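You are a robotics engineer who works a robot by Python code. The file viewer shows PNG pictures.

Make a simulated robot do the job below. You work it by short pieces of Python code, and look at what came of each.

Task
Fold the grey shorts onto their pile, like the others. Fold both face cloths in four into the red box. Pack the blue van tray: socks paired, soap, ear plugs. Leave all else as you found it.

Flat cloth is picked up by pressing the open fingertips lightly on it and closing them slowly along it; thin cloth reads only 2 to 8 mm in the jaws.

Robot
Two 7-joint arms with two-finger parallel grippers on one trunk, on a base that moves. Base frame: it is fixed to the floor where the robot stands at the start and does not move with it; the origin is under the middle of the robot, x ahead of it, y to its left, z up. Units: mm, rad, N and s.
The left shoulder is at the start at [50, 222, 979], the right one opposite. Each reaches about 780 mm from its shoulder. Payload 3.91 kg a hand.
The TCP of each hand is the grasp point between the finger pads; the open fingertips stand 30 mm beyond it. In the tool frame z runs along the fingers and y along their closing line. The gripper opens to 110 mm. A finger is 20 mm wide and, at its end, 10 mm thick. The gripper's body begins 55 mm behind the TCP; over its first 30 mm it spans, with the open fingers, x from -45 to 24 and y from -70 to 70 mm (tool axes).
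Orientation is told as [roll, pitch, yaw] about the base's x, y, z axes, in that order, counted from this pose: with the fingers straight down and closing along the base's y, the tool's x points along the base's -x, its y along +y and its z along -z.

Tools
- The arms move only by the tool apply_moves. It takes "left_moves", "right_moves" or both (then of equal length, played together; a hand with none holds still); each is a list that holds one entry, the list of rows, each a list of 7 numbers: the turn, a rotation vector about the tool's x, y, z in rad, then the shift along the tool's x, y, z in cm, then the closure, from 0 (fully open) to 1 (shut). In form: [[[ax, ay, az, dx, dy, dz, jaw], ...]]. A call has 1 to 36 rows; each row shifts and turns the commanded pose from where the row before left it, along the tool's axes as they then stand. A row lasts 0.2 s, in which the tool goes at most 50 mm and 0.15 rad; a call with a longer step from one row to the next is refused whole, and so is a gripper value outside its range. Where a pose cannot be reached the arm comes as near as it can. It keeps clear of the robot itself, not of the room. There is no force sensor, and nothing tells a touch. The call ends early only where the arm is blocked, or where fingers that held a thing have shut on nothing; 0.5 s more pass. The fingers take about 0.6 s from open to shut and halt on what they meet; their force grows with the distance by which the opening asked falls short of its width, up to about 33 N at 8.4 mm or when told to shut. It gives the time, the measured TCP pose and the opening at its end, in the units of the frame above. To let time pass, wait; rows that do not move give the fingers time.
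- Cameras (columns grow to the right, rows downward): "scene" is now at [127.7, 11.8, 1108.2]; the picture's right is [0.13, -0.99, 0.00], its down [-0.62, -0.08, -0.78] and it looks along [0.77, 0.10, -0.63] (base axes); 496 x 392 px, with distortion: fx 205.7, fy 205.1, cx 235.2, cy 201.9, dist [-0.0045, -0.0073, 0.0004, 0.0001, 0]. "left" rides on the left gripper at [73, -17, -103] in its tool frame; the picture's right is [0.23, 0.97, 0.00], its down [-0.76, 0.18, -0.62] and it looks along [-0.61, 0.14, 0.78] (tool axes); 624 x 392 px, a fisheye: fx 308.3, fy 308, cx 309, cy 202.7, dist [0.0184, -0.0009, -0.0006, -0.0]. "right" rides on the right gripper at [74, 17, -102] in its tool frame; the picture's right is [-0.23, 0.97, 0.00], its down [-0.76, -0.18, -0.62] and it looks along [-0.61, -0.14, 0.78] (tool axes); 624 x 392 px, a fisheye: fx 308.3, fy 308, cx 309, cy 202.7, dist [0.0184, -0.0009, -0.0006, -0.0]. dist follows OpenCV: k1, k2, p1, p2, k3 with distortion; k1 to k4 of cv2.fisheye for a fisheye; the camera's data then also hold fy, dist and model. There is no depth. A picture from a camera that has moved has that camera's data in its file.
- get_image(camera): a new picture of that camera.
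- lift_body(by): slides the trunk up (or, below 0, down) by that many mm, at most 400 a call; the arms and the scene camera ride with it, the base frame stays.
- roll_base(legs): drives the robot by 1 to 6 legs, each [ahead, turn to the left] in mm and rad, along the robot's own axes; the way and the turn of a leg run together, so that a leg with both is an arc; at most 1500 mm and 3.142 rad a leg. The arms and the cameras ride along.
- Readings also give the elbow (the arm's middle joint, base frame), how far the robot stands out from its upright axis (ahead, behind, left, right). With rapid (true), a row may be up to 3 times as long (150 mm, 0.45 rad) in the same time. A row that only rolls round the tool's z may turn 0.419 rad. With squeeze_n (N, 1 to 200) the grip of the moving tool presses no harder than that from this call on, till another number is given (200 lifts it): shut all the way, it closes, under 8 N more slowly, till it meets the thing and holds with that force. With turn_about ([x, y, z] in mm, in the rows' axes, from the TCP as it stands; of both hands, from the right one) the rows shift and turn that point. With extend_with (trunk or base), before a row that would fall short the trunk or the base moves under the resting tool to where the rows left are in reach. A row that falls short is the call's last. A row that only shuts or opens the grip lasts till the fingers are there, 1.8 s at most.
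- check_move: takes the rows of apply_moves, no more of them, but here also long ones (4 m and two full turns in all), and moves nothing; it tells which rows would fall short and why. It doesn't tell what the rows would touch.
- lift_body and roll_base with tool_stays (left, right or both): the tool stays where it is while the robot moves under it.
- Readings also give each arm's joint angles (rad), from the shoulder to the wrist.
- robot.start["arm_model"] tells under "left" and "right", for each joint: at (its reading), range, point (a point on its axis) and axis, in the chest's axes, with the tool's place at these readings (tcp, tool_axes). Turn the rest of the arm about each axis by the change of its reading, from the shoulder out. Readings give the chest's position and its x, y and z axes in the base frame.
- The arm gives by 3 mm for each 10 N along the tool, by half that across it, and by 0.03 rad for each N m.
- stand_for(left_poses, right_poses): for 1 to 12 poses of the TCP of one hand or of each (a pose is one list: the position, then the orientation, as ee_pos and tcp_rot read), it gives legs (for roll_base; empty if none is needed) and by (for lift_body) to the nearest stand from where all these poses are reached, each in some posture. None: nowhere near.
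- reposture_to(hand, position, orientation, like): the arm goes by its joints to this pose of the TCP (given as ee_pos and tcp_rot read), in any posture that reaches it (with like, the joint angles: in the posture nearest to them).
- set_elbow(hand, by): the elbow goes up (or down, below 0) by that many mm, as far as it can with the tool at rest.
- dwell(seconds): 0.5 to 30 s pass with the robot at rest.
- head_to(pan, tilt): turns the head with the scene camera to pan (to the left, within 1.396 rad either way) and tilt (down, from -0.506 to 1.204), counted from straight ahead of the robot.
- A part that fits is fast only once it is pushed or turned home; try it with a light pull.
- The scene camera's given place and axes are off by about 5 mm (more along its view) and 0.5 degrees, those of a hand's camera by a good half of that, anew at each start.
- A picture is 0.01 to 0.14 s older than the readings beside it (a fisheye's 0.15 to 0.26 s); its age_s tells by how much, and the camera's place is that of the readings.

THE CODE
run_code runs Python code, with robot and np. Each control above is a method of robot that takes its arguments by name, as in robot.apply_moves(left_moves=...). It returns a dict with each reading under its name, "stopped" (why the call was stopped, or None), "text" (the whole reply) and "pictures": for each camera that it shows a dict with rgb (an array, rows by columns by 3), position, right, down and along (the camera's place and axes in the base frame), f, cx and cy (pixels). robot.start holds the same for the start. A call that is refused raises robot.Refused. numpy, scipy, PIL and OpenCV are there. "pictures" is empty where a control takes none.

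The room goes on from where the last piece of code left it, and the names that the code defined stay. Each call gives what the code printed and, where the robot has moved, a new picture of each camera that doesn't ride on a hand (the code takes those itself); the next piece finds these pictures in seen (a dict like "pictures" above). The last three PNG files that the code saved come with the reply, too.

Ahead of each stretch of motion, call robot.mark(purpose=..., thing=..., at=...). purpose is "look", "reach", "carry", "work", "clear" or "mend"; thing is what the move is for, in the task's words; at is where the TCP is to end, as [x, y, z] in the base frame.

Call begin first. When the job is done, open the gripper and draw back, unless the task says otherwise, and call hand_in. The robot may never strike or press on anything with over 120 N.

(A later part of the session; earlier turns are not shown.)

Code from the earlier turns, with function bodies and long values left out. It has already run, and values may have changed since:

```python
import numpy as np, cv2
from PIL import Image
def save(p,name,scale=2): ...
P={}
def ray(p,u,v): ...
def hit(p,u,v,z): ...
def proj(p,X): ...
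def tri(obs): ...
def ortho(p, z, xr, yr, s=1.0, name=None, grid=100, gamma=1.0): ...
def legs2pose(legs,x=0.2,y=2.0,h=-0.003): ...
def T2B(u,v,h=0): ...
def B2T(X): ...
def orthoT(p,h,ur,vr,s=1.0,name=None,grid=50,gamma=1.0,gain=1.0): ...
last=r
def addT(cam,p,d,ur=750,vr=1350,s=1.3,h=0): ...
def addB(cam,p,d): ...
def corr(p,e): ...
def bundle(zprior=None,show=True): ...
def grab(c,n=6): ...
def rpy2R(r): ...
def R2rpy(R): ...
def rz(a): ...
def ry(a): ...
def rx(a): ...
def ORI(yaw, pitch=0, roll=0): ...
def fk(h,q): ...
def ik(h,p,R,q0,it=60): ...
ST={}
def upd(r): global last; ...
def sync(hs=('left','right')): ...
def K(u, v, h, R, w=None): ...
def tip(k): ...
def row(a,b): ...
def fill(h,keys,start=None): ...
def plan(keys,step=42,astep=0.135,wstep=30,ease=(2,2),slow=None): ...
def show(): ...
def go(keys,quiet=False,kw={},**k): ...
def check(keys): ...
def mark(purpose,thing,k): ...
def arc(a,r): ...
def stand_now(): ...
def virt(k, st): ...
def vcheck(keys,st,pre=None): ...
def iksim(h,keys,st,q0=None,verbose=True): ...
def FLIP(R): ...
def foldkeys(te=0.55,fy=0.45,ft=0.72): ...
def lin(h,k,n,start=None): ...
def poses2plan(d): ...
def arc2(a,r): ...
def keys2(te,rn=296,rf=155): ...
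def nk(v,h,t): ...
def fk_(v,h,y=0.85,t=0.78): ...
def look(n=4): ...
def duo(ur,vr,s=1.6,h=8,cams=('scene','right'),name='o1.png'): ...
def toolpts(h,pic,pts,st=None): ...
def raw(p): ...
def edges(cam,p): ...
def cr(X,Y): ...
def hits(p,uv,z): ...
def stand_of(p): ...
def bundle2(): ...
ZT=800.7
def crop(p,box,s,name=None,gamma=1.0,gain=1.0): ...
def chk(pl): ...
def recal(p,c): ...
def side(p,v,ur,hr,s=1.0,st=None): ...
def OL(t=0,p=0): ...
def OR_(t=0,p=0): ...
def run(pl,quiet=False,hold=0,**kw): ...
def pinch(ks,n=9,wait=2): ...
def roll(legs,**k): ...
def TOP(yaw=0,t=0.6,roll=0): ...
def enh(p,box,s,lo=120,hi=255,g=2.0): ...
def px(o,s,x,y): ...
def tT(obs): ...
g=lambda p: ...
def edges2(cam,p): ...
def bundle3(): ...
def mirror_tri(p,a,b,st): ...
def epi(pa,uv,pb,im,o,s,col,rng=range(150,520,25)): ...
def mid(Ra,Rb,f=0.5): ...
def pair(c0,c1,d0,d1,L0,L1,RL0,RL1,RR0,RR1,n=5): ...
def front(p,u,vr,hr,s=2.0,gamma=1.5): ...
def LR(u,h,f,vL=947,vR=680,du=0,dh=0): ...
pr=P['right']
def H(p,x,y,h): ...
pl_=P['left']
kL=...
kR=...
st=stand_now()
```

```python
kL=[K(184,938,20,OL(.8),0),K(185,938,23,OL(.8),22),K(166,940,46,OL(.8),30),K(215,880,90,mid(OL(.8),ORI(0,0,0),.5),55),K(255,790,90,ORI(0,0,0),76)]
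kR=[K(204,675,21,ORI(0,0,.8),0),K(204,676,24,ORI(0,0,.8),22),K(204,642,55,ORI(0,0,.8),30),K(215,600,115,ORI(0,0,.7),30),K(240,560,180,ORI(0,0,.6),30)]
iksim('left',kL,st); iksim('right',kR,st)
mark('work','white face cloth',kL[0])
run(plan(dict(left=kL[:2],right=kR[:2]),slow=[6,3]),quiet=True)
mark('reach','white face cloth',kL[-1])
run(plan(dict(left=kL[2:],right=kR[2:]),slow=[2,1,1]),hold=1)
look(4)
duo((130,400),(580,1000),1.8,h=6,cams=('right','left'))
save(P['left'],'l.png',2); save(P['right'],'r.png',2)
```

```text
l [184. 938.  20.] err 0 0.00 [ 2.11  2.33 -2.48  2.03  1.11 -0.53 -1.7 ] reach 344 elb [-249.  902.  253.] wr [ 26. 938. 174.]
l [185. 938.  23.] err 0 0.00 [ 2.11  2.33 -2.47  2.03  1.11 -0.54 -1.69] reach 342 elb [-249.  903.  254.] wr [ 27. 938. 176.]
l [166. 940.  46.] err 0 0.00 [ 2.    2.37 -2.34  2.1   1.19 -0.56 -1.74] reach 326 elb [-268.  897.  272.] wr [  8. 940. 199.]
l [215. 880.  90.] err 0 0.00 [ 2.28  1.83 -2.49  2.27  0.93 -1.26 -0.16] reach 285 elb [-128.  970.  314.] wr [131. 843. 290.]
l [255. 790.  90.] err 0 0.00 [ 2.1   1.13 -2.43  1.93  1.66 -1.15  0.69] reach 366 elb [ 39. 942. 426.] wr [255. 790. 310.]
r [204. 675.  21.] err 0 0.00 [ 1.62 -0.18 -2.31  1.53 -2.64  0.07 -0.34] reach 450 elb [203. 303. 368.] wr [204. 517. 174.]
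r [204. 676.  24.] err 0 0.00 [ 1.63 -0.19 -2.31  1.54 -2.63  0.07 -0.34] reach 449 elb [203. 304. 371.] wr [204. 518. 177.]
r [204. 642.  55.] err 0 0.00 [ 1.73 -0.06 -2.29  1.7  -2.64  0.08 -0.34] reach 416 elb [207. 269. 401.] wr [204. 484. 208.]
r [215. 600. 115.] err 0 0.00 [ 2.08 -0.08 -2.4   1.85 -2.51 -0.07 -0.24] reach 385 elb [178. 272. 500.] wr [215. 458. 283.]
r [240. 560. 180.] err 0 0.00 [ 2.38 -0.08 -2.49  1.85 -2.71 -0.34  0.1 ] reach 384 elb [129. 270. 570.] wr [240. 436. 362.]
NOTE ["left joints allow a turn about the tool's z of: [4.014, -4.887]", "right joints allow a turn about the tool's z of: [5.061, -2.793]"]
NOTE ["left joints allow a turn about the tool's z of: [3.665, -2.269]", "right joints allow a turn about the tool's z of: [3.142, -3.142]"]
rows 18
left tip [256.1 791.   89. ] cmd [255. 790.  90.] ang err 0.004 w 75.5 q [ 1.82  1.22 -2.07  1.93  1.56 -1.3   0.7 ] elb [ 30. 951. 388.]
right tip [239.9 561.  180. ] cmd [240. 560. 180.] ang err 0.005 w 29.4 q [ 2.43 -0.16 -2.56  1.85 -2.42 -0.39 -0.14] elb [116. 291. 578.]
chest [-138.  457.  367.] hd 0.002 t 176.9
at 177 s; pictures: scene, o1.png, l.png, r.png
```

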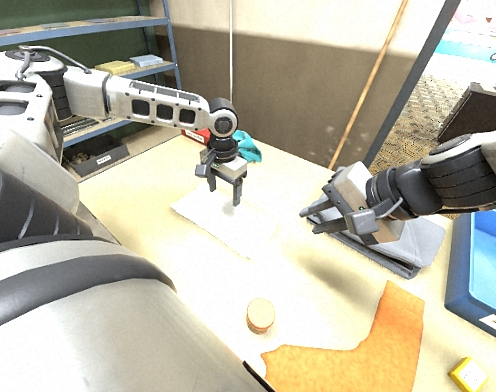

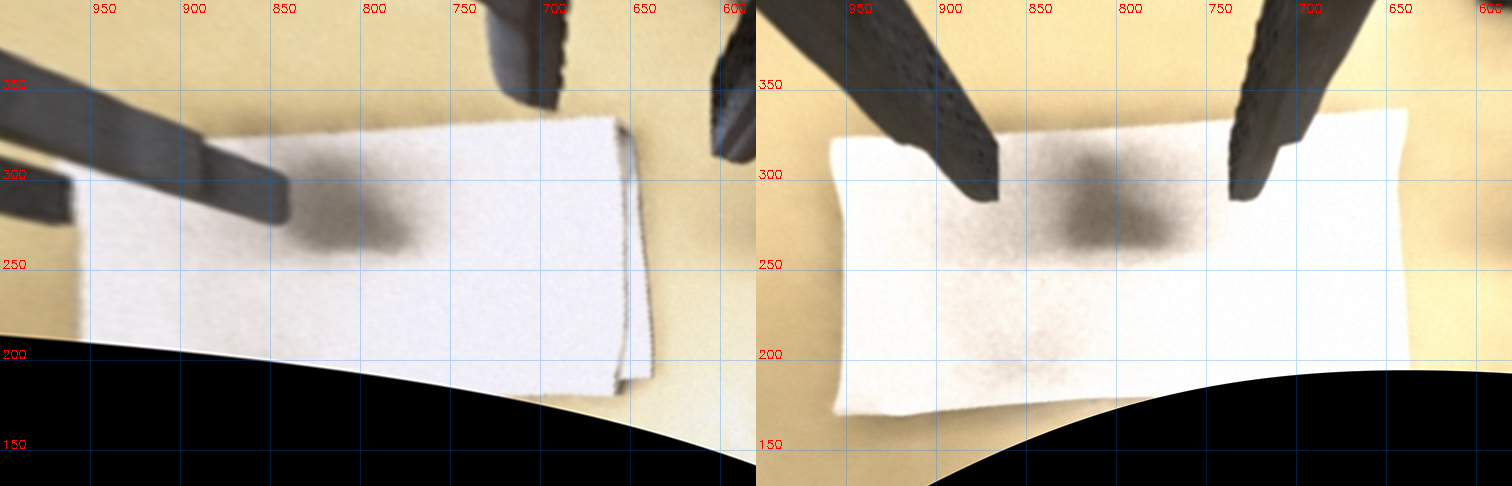

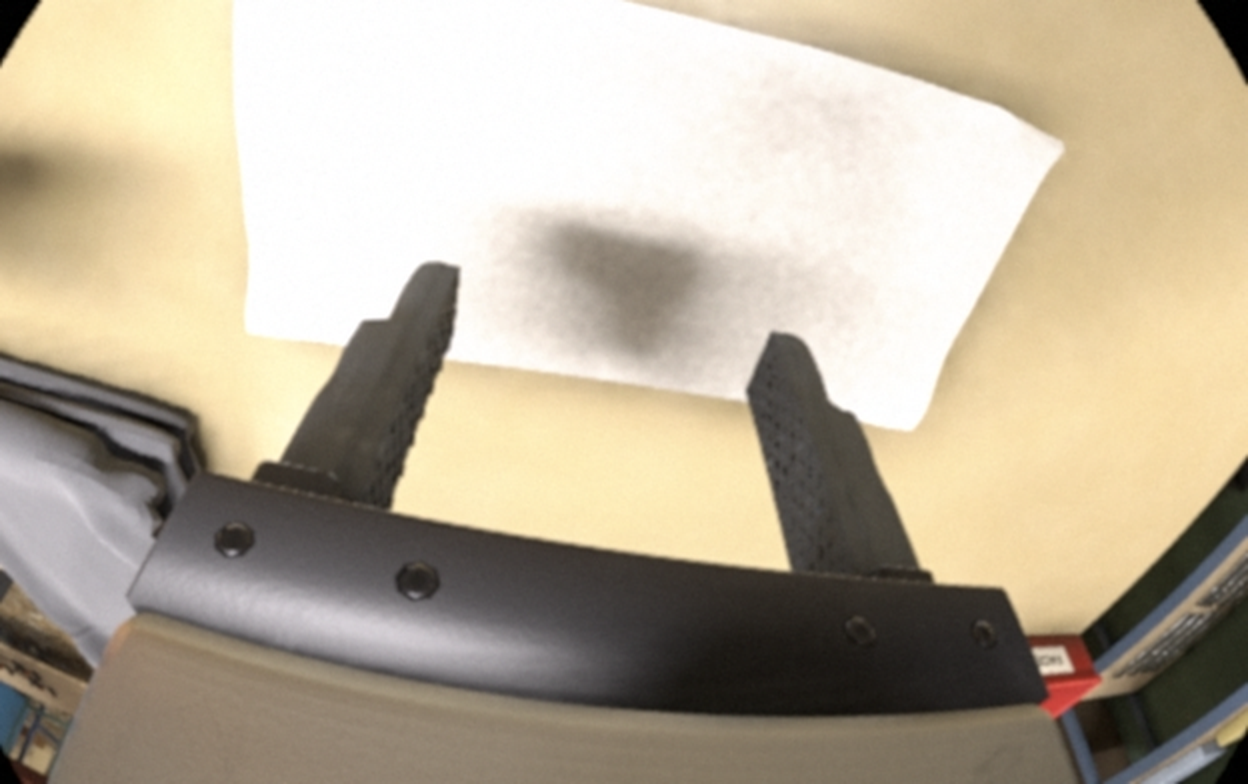

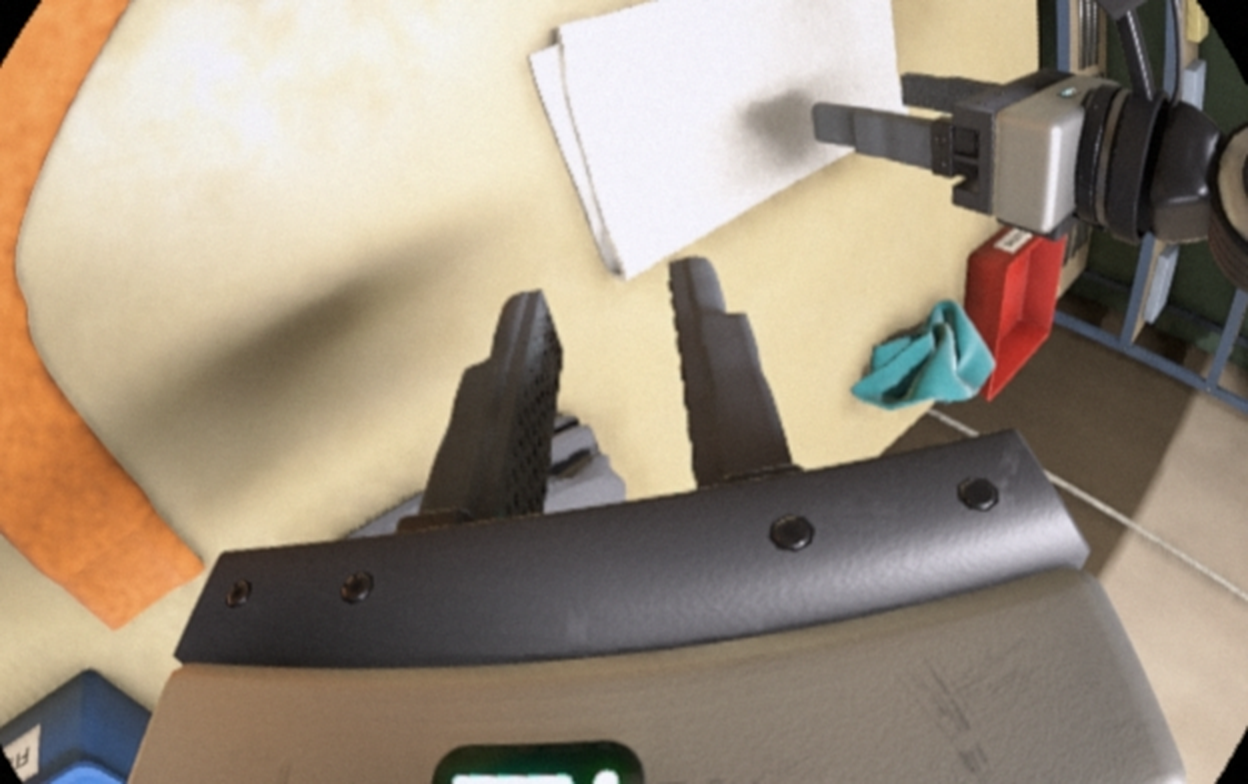

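```python
kp=K(254,797,2,ORI(0.05),64)
mark('reach','white face cloth',kp)
run(plan(dict(left=[K(254,797,20,ORI(0.05),64),kp]),slow=[1,3]),hold=1)
```

```text
NOTE ["left joints allow a turn about the tool's z of: [3.665, -2.269]"]
rows 6
left tip [255.3 798.    6.1] cmd [254. 797.   2.] ang err 0.005 w 63.4 q [ 1.61  1.15 -2.11  1.82  1.45 -1.08  0.74] elb [ 48. 944. 363.]
right tip [239.4 560.5 180.2] cmd [240. 560. 180.] ang err 0.006 w 29.4 q [ 2.43 -0.16 -2.56  1.85 -2.42 -0.38 -0.14] elb [116. 292. 578.]
chest [-139.  456.  368.] hd 0.002 t 178.1
at 178 s; pictures: scene
```

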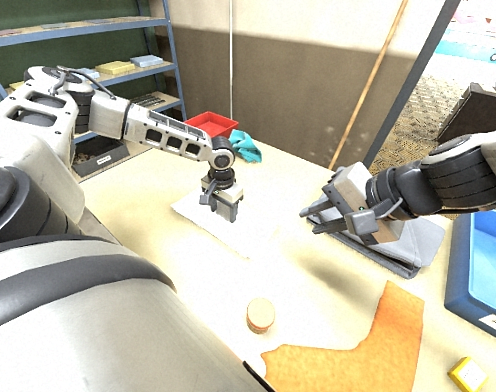

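```python
mark('work','white face cloth',kp)
pinch(dict(left=K(254,797,2.8,ORI(0.05),0)),n=9)
look(4)
save(P['left'],'l.png',2); save(P['right'],'r.png',2)
```

```text
NOTE ["left joints allow a turn about the tool's z of: [3.665, -2.269]"]
rows 11
left tip [256.5 798.    6.3] cmd [254.  797.    2.8] ang err 0.011 w 8.0 q [ 1.62  1.15 -2.13  1.83  1.44 -1.07  0.75] elb [ 48. 944. 364.]
right tip [239.8 560.5 180.2] cmd [240. 560. 180.] ang err 0.005 w 29.4 q [ 2.43 -0.16 -2.56  1.85 -2.42 -0.38 -0.14] elb [116. 291. 578.]
chest [-138.  456.  368.] hd 0.002 t 182.3
at 182 s; pictures: scene, l.png, r.png
```

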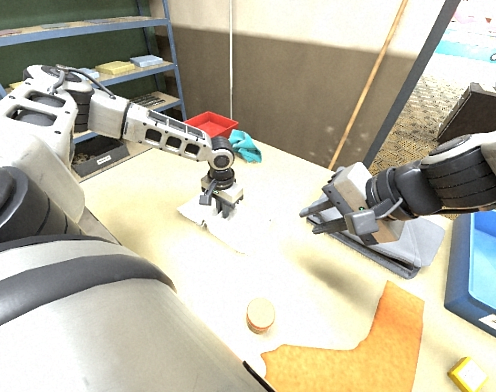

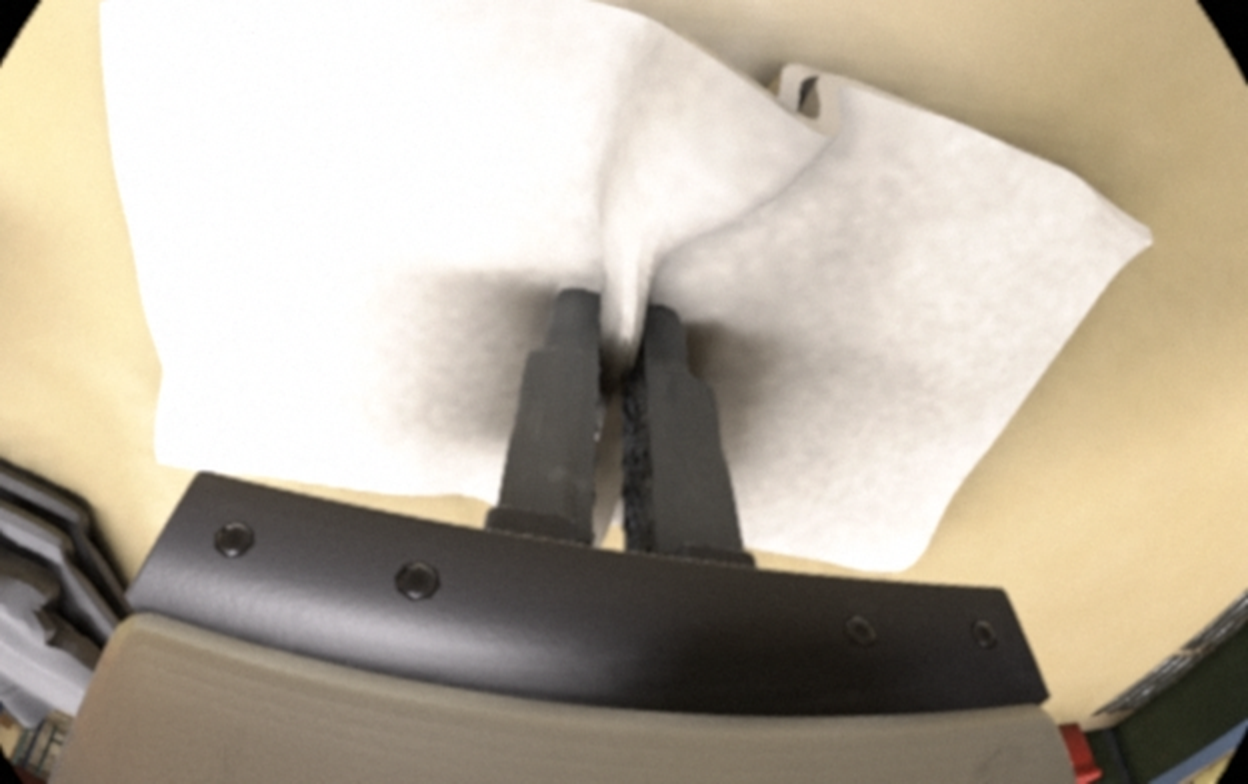

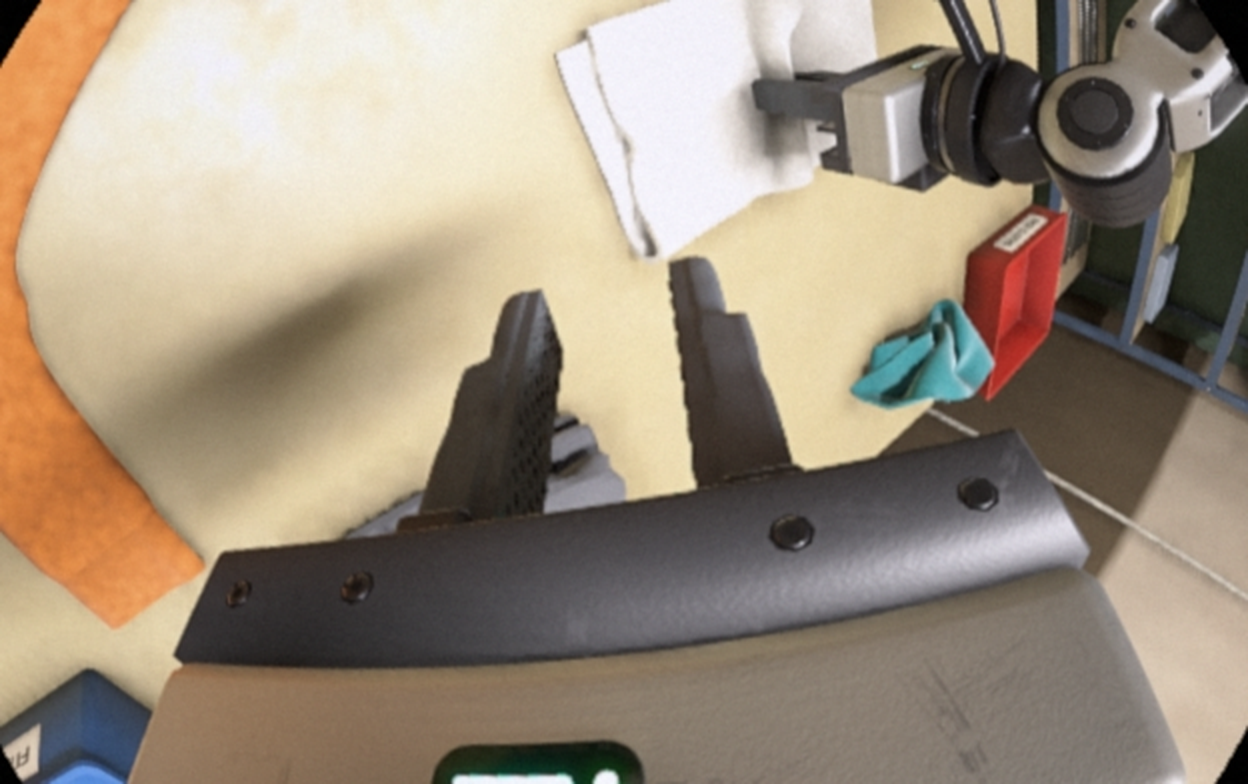

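```python
k1=K(254,797,200,ORI(0.05,0.0),0)
iksim('left',[k1],st)
mark('carry','white face cloth',k1)
run(plan(dict(left=[k1]),step=30),hold=2)
look(4)
save(P['left'],'l.png',2); save(P['right'],'r.png',2); save(P['scene'],'s.png',2)
```

```text
l [254. 797. 200.] err 0 0.00 [ 2.03  1.25 -1.93  1.93  1.73 -1.59  0.7 ] reach 366 elb [ 13. 956. 411.] wr [254. 797. 420.]
NOTE ["left joints allow a turn about the tool's z of: [3.665, -2.269]"]
rows 11
left tip [254.7 797.3 199.8] cmd [254. 797. 200.] ang err 0.006 w 7.7 q [ 2.    1.26 -1.9   1.94  1.72 -1.6   0.7 ] elb [ 14. 957. 407.]
right tip [240.2 560.9 180. ] cmd [240. 560. 180.] ang err 0.005 w 29.4 q [ 2.43 -0.16 -2.56  1.85 -2.42 -0.39 -0.14] elb [115. 291. 578.]
chest [-138.  457.  367.] hd 0.002 t 184.7
at 186 s; pictures: scene, l.png, r.png, s.png
```

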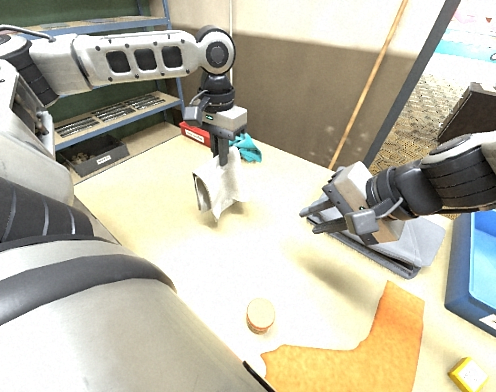

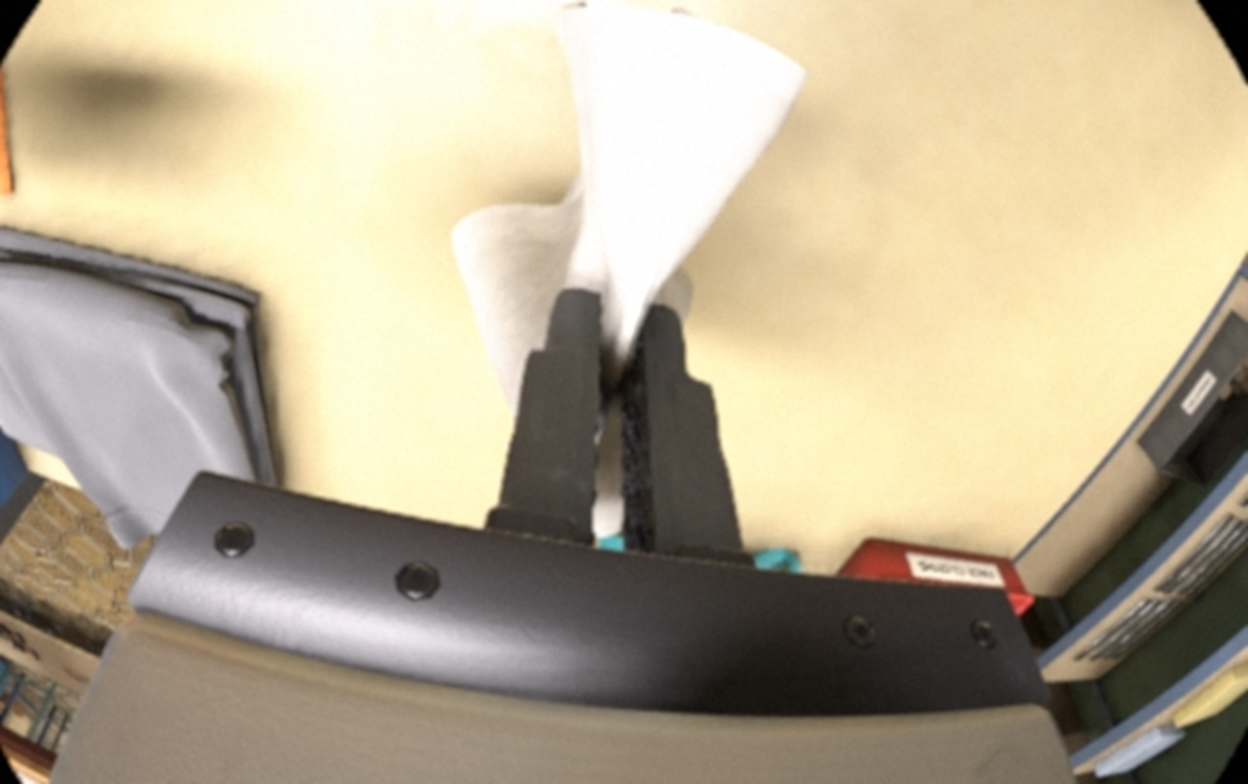

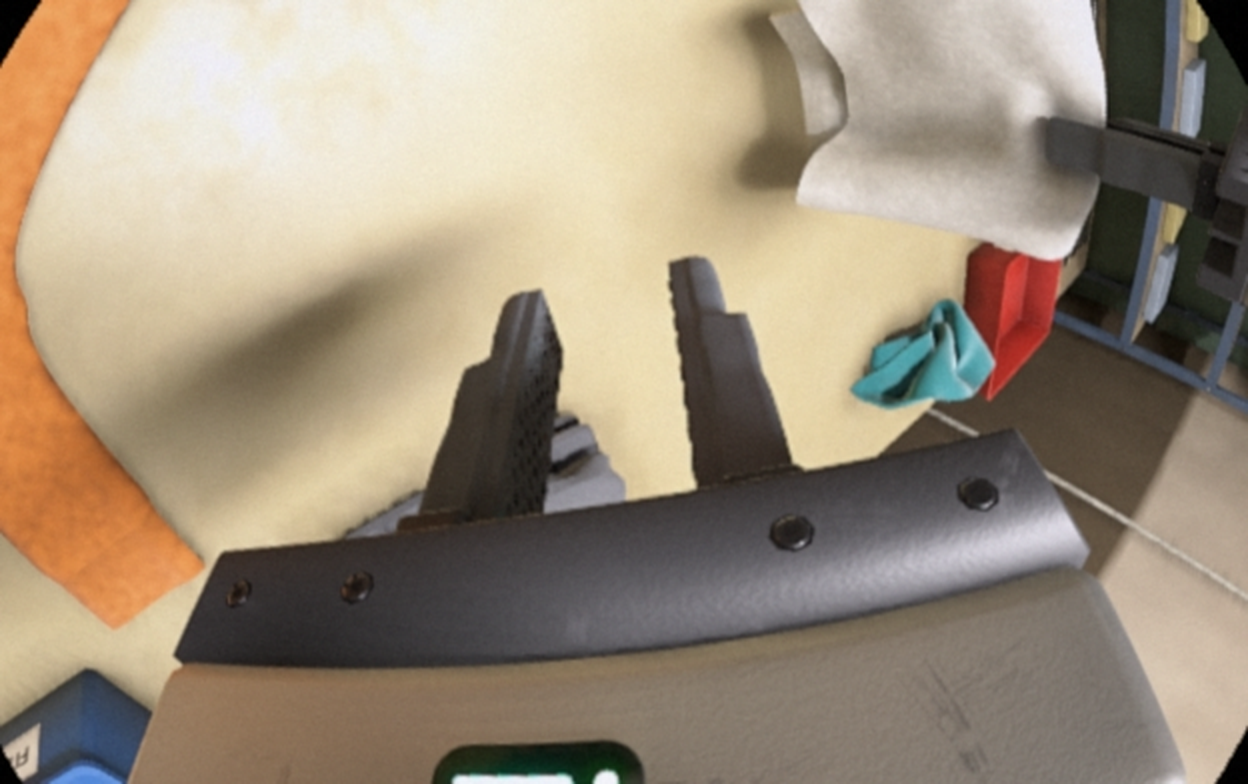

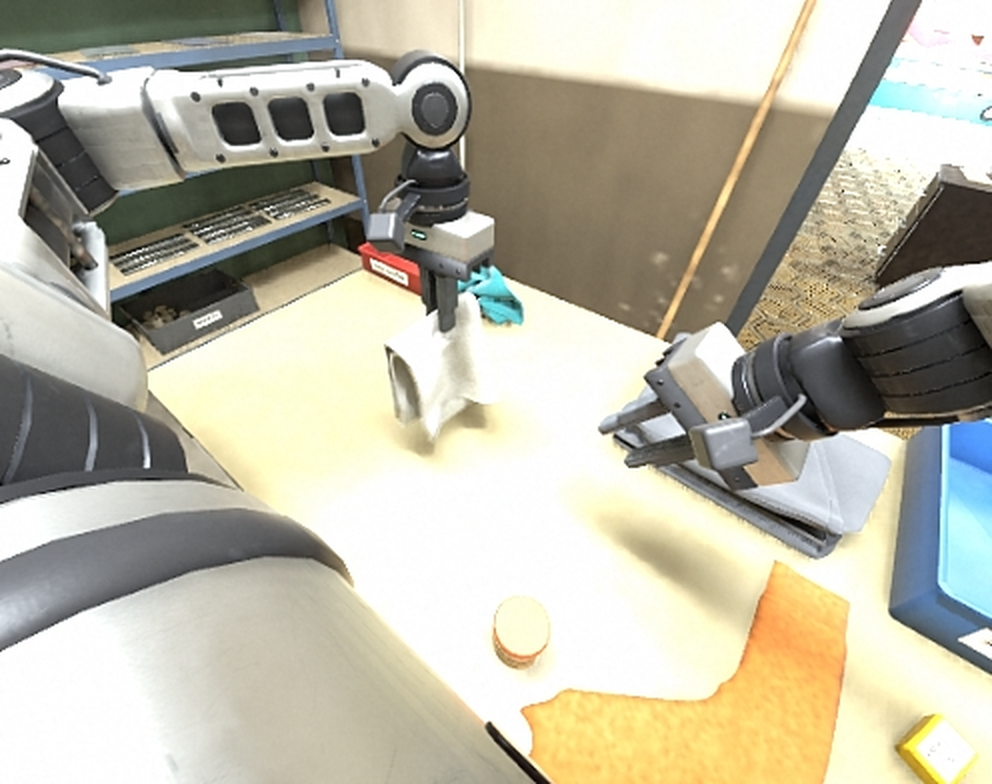

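```python
ps=P['scene']; pl_=P['left']; pr=P['right']
tT([(ps,(207/2,320/2)),(pl_,(1200/2,395/2))])
# floor-level guesses of the shelf uprights
for uv in [(140/2,372/2),(372/2,240/2),(105/2,385/2)]:
    d=ray(ps,*uv); 
    print(uv,[np.round(B2T(ps['position']+t*d)).tolist() for t in (1200,1500,1800,2100)])
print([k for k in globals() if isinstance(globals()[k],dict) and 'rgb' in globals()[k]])
print([l for l in last['text'].split('\n') if 'stands' in l])
Image.fromarray(np.hstack([enh(ps,(0,0,200,200),4,0,255,1),enh(pr,(424,0,624,200),4,0,255,.8)])).save('a.png')
```

```text
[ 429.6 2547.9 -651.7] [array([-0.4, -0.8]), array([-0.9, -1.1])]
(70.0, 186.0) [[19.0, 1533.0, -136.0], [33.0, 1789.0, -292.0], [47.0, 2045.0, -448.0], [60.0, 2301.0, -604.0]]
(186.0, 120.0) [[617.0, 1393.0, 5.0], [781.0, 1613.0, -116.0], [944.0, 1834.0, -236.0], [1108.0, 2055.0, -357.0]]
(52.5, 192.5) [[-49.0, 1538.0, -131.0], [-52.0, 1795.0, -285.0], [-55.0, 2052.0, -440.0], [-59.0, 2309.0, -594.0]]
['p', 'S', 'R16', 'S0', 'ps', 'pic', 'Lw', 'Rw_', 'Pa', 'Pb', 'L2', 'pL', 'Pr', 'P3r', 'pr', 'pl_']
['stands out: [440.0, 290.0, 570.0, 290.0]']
at 186 s; pictures: a.png
```

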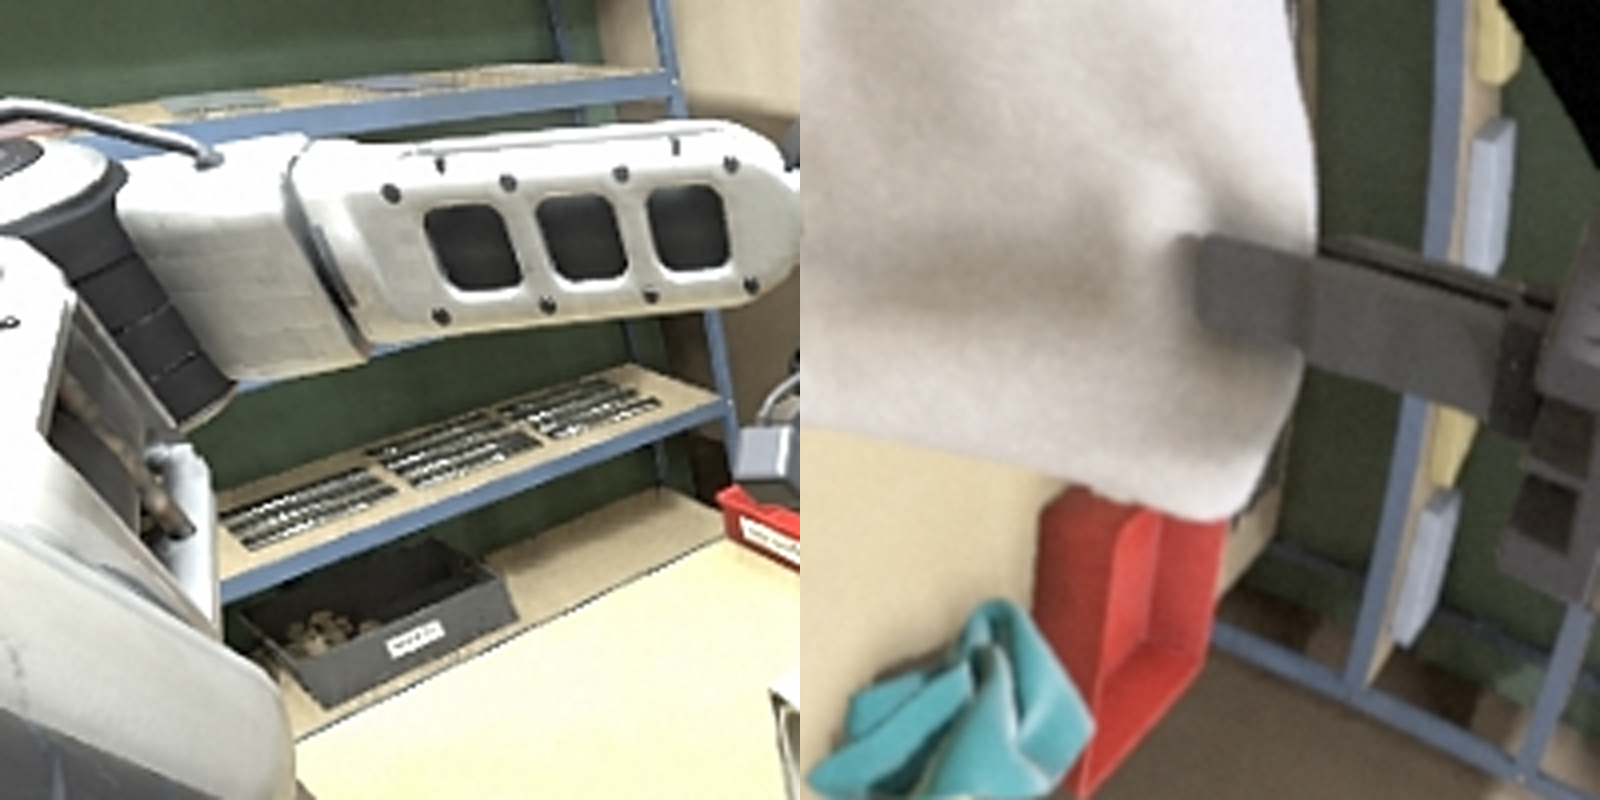

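```python
print(robot.start['text'][:3000])
ims=[cv2.resize(v['rgb'],(624,392)) for k,v in robot.start['pictures'].items()]
print(list(robot.start['pictures'].keys()))
Image.fromarray(np.hstack(ims)).save('a.png')
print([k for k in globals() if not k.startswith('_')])
```

```text
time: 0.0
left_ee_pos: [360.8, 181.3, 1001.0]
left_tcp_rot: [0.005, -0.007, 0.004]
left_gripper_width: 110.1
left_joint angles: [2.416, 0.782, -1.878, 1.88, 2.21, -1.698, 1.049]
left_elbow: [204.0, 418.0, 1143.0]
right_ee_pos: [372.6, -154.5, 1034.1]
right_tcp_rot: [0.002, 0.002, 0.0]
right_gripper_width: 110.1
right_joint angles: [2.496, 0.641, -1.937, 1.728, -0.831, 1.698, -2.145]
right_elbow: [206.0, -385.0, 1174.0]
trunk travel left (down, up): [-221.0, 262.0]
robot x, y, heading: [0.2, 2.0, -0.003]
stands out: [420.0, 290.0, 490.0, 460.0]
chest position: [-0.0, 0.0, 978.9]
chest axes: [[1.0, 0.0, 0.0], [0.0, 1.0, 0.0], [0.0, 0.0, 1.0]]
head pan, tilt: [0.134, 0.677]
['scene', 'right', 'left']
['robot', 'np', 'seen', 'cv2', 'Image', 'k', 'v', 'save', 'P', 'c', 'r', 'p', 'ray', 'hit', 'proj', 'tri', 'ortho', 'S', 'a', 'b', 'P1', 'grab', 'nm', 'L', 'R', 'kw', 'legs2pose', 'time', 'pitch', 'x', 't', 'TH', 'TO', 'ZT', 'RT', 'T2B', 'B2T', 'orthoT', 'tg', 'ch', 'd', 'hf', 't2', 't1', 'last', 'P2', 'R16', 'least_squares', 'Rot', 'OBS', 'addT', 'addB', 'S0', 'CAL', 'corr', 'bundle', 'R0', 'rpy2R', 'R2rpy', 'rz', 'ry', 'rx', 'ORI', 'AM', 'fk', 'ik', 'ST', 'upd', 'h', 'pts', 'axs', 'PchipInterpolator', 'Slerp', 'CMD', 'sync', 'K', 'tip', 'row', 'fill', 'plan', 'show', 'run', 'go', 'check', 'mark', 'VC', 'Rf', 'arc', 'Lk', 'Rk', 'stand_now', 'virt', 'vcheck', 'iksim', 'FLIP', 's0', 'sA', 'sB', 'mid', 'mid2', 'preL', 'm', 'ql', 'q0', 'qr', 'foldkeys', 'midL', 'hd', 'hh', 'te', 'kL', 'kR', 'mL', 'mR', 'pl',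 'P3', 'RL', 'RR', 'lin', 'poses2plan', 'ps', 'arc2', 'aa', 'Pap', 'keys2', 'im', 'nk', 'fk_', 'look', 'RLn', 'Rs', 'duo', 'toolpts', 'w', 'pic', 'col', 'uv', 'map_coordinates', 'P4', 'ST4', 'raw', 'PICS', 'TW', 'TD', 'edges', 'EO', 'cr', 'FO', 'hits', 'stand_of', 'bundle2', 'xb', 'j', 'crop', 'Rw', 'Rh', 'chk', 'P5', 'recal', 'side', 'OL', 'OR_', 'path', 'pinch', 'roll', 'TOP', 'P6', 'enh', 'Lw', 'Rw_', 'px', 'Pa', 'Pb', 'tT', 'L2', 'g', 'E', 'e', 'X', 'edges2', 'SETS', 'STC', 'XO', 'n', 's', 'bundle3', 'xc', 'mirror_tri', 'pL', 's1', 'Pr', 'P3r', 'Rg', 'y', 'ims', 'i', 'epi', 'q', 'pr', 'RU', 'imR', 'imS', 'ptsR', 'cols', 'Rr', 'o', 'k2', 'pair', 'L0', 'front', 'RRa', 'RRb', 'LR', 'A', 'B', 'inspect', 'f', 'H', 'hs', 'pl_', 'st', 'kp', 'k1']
at 186 s; pictures: a.png
```

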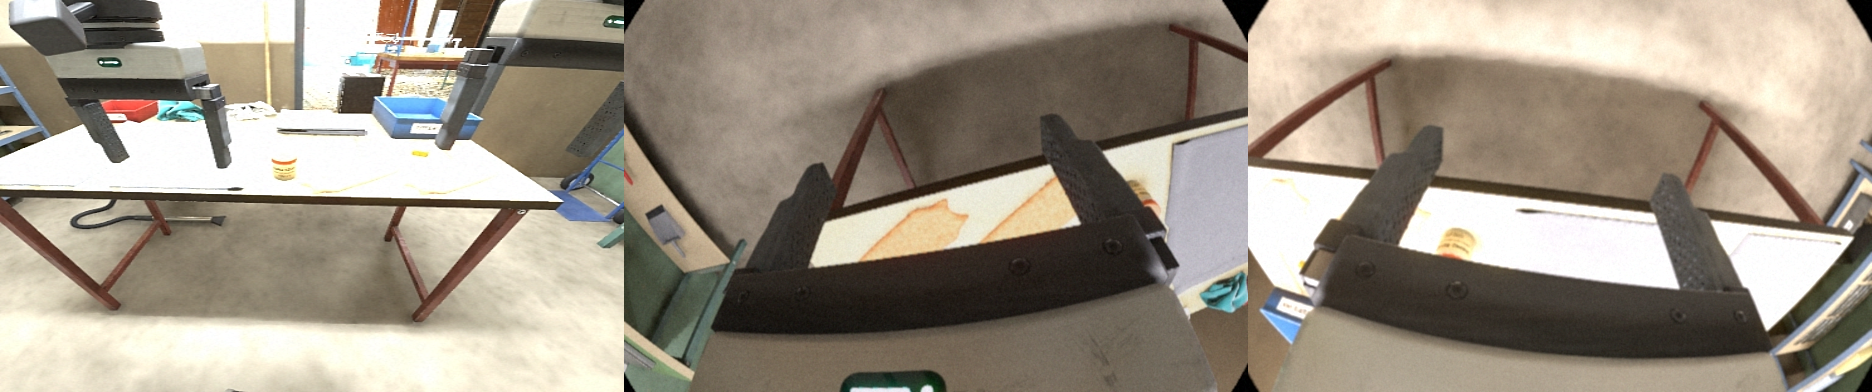

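```python
mark('carry','white face cloth',T2B(335,1145,230))
roll([[-110,np.pi/2],[535,0]])
print(stand_now())
```

```text
stopped None []
left tip [-581.3 1296.5  199.5] cmd [-581.3 1296.5  199.5] ang err 0.000 w 7.7 q [ 2.    1.26 -1.9   1.93  1.72 -1.6   0.7 ] elb [-731. 1050.  407.]
right tip [-343.7 1290.6  180. ] cmd [-343.7 1290.6  180. ] ang err 0.000 w 29.4 q [ 2.43 -0.16 -2.56  1.85 -2.42 -0.39 -0.14] elb [ -71. 1177.  578.]
chest [-226.  917.  367.] hd 1.607 t 193.2
(np.float64(-225.77398932650615), np.float64(916.6872798611241), np.float64(1.6074), np.float64(367.39999999999986))
at 193 s; pictures: scene
```

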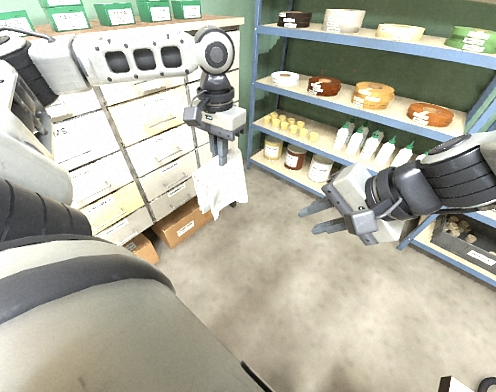

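```python
roll([[104,-1.90]])
st=stand_now(); print(st)
look(4)
save(P['scene'],'s.png',2); save(P['left'],'l.png',2); save(P['right'],'r.png',2)
```

```text
stopped None []
left tip [ 322.3 1181.3  199.4] cmd [ 322.3 1181.3  199.4] ang err 0.000 w 7.7 q [ 2.    1.26 -1.9   1.93  1.72 -1.6   0.7 ] elb [ 139. 1404.  407.]
right tip [237.1 958.9 179.5] cmd [237.1 958.9 179.5] ang err 0.000 w 29.4 q [ 2.43 -0.16 -2.56  1.85 -2.42 -0.39 -0.14] elb [ 39. 739. 578.]
chest [-154.  972.  367.] hd -0.302 t 199.2
(np.float64(-154.1853687689075), np.float64(971.7685780181226), np.float64(-0.3016), np.float64(367.39999999999986))
at 200 s; pictures: scene, s.png, l.png, r.png
```

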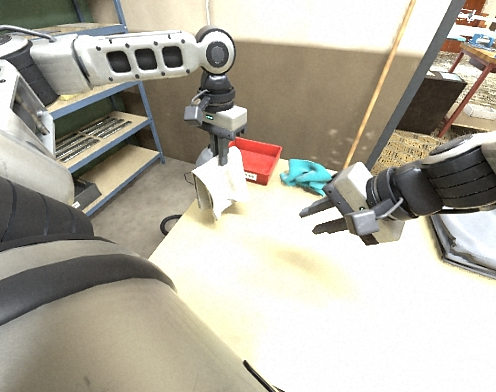

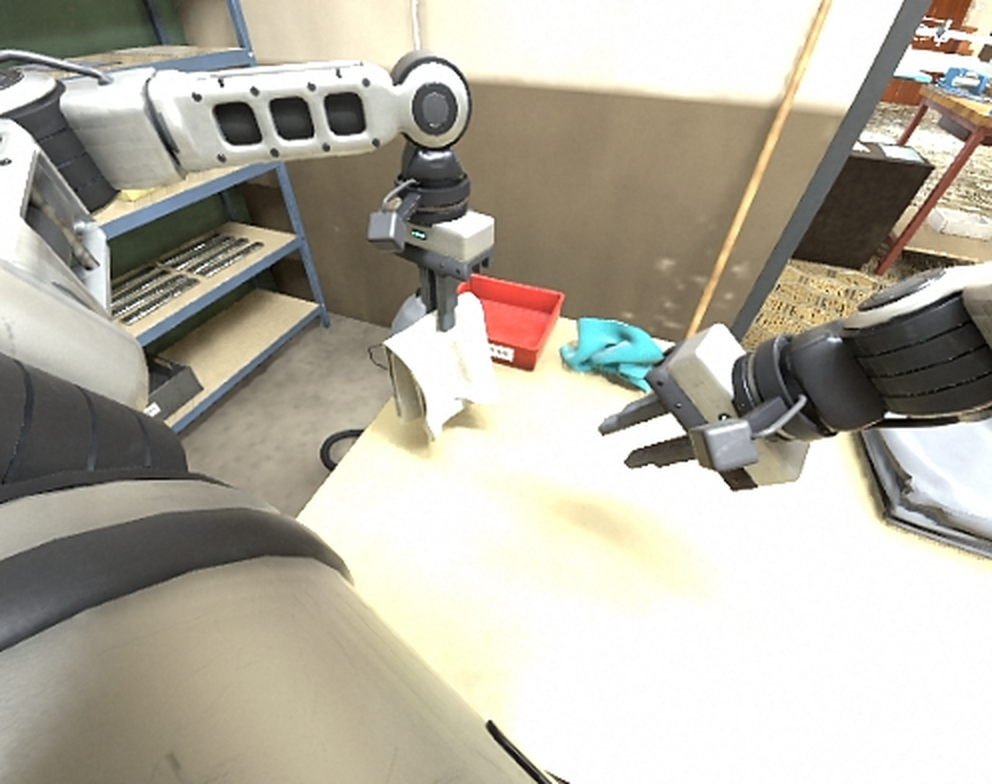

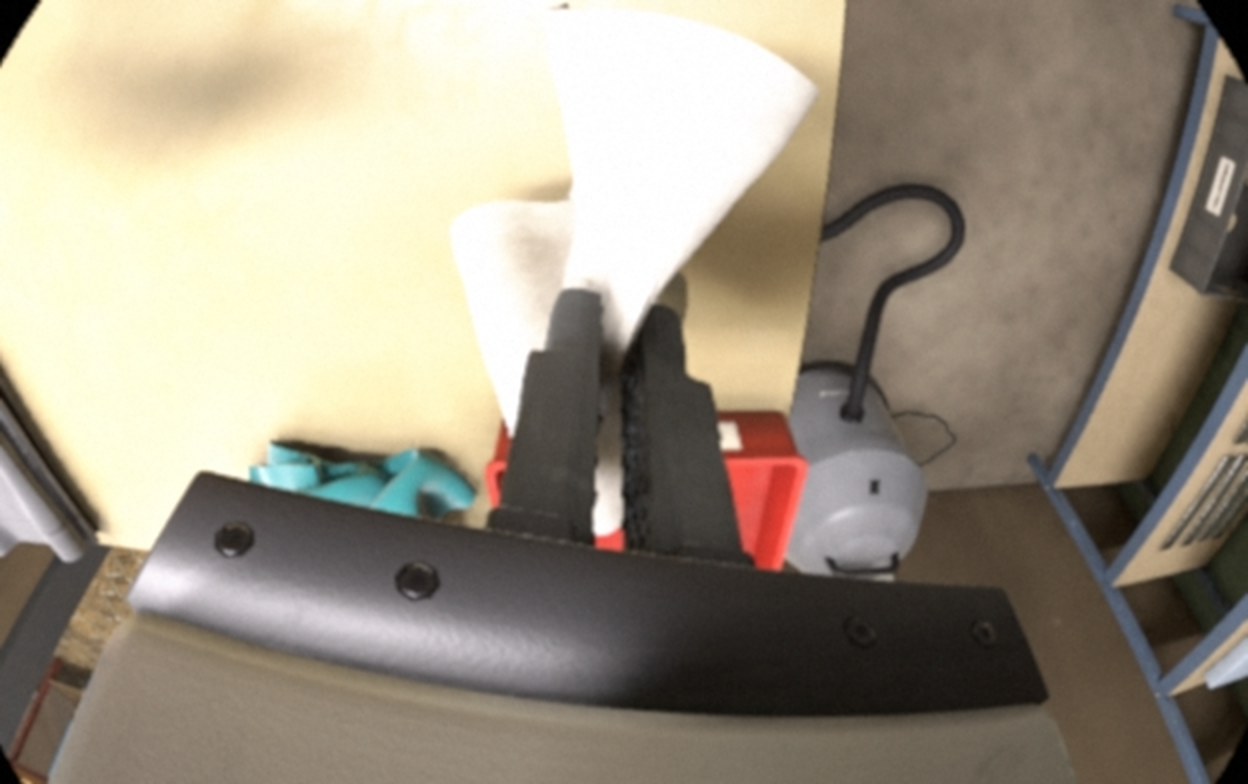

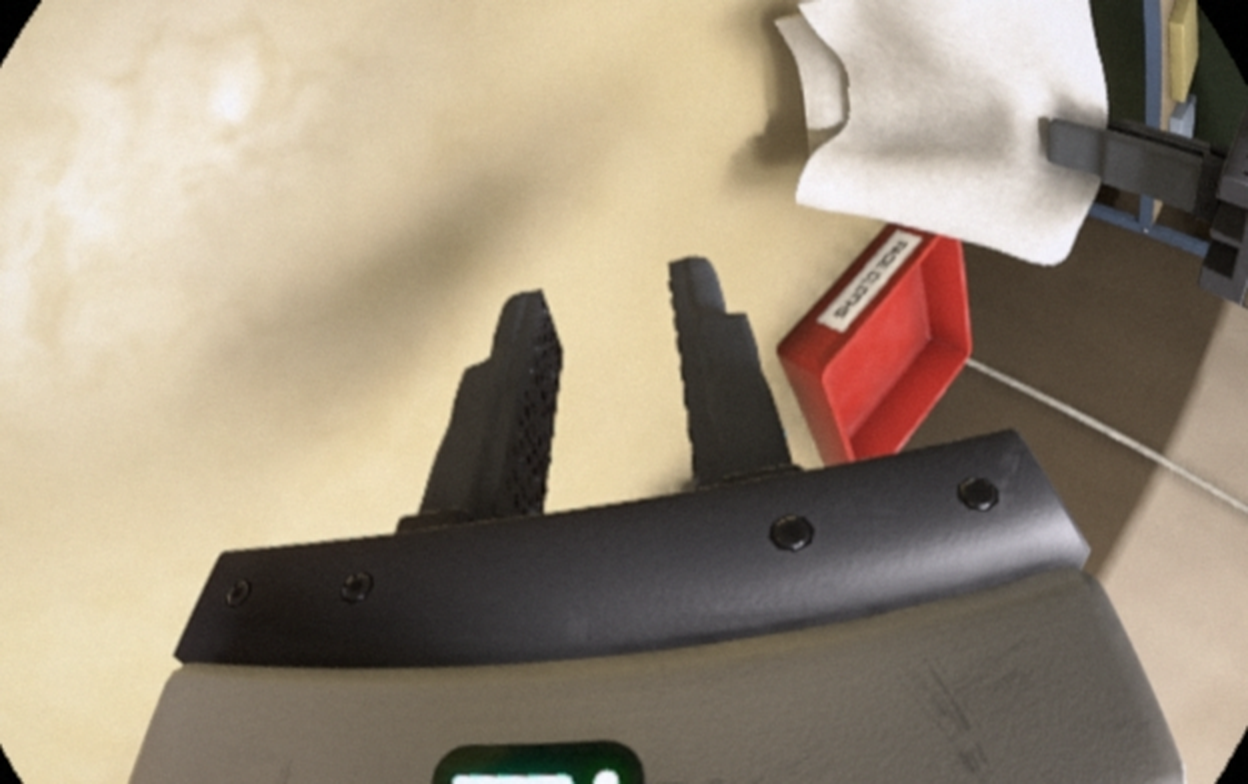

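```python
ims=[orthoT(P[c],58,(450,750),(1050,1350),2.0,gamma=1.0) for c in ['scene','left','right']]
Image.fromarray(np.hstack(ims)).save('o1.png')
ps,pl_,pr=P['scene'],P['left'],P['right']
a=enh(ps,(215,125,335,205),7,0,255,1); b=enh(pr,(370,95,500,240),4,0,255,1)
im=np.zeros((580,840+520,3),np.uint8); im[:560,:840]=a; im[:,840:]=b
Image.fromarray(im).save('a.png')
```

```text
at 200 s; pictures: o1.png, a.png
```

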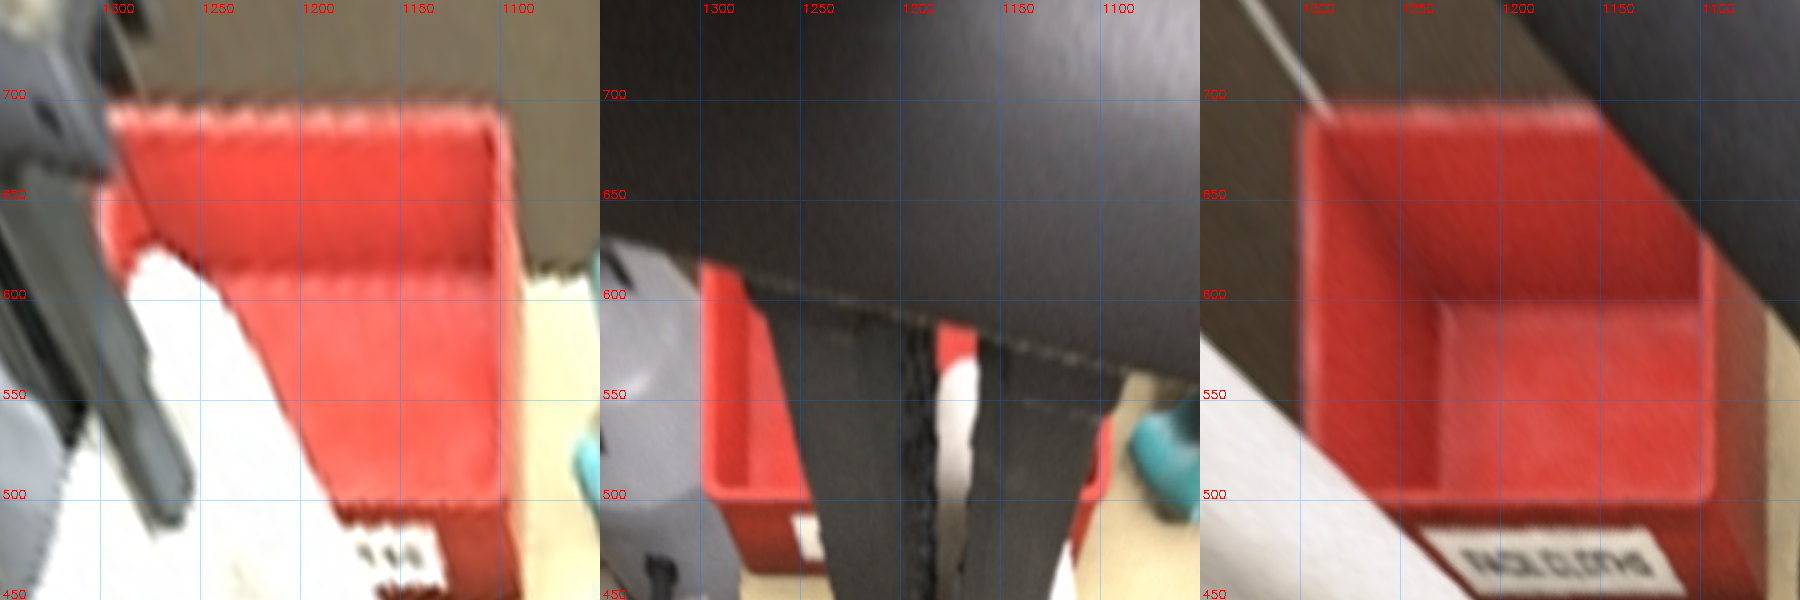

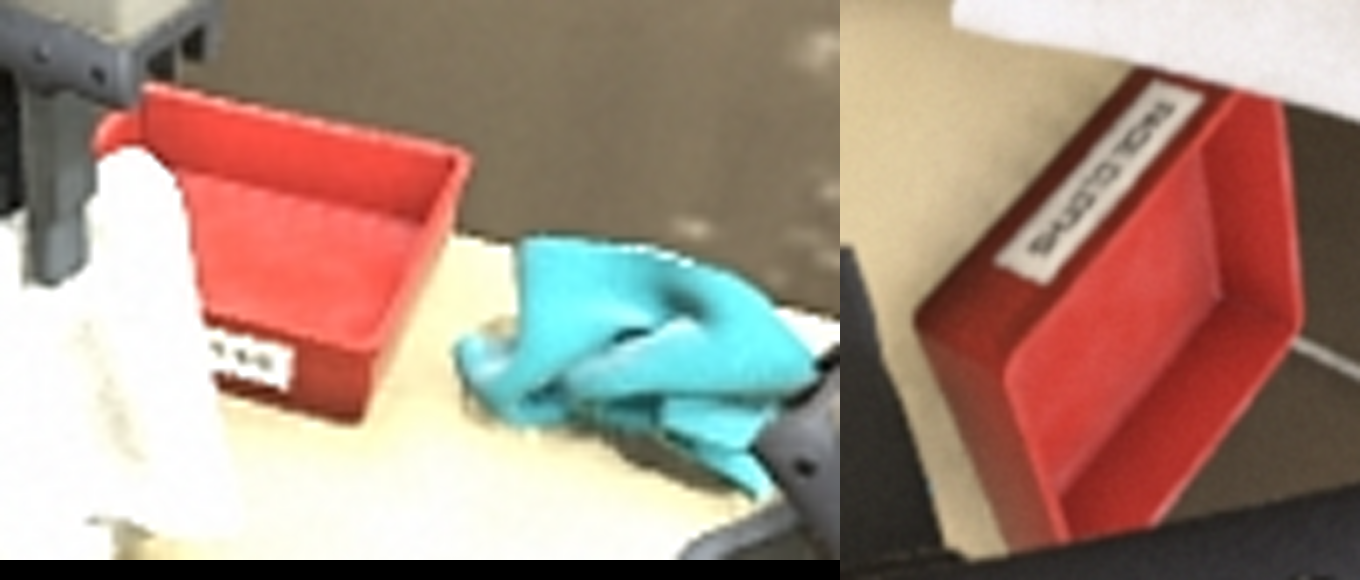

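```python
def toolview(p,h,plane='xz',r1=(-120,120),r2=(-80,180),s=2.5,off=0):
    k=ST[h]; t=k['p']+30*k['R'][:,2]
    a=np.arange(r1[0],r1[1],1/s); z=np.arange(r2[0],r2[1],1/s); A_,Z=np.meshgrid(a,z)
    ax=k['R'][:,0] if plane=='xz' else k['R'][:,1]; n=k['R'][:,1] if plane=='xz' else k['R'][:,0]
    W=t+A_[...,None]*ax+Z[...,None]*k['R'][:,2]+off*n
    uv=np.nan_to_num(proj(p,W),nan=-100).astype(np.float32)
    im=np.ascontiguousarray(cv2.remap(p['rgb'],uv[...,0],uv[...,1],cv2.INTER_CUBIC))
    for x in range(-300,300,25):
        c=int((x-r1[0])*s); r_=int((x-r2[0])*s)
        cv2.line(im,(c,0),(c,8),(255,0,0),1); cv2.putText(im,str(x),(c+1,20),0,.35,(255,0,0),1)
        cv2.line(im,(0,r_),(8,r_),(255,0,0),1); cv2.putText(im,str(x),(9,r_+3),0,.35,(255,0,0),1)
    return im
Image.fromarray(np.hstack([toolview(P['right'],'left'),toolview(P['scene'],'left')])).save('a.png')
R_=ST['left']['R']
kL=[K(450,1192,212,mid(R_,OL(.6),.55),0),K(590,1197,200,OL(.6),0)]
k2=[K(645,1197,135,OL(.62),0),K(622,1197,115,OL(.55),0),K(590,1197,80,OL(.45),0),K(560,1197,32,OL(.45),0)]
iksim('left',kL+k2,st); check(dict(left=kL+k2))
```

```text
l [ 450. 1192.  212.] err 0 0.00 [ 1.96  1.1  -1.92  1.67  1.42 -1.42 -0.09] reach 422 elb [ 172. 1372.  419.] wr [ 378. 1170.  419.]
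l [ 590. 1197.  200.] err 0 0.00 [ 1.8   0.92 -1.91  1.19  1.4  -0.98 -0.91] reach 507 elb [ 209. 1328.  405.] wr [ 466. 1197.  382.]
l [ 645. 1197.  135.] err 0 0.00 [ 1.58  0.7  -1.86  0.74  1.53 -0.8  -1.13] reach 561 elb [ 241. 1267.  363.] wr [ 517. 1197.  314.]
l [ 622. 1197.  115.] err 0 0.00 [ 1.57  0.74 -1.88  0.83  1.53 -0.84 -1.09] reach 552 elb [ 237. 1279.  362.] wr [ 507. 1197.  303.]
l [ 590. 1197.   80.] err 0 0.00 [ 1.54  0.78 -1.9   0.92  1.54 -0.88 -1.05] reach 543 elb [ 232. 1290.  355.] wr [ 494. 1197.  278.]
l [ 560. 1197.   32.] err 0 0.00 [ 1.49  0.84 -1.96  1.07  1.44 -0.78 -0.89] reach 524 elb [ 223. 1307.  343.] wr [ 464. 1197.  230.]
every row is in reach
at 200 s; pictures: scene, a.png
```

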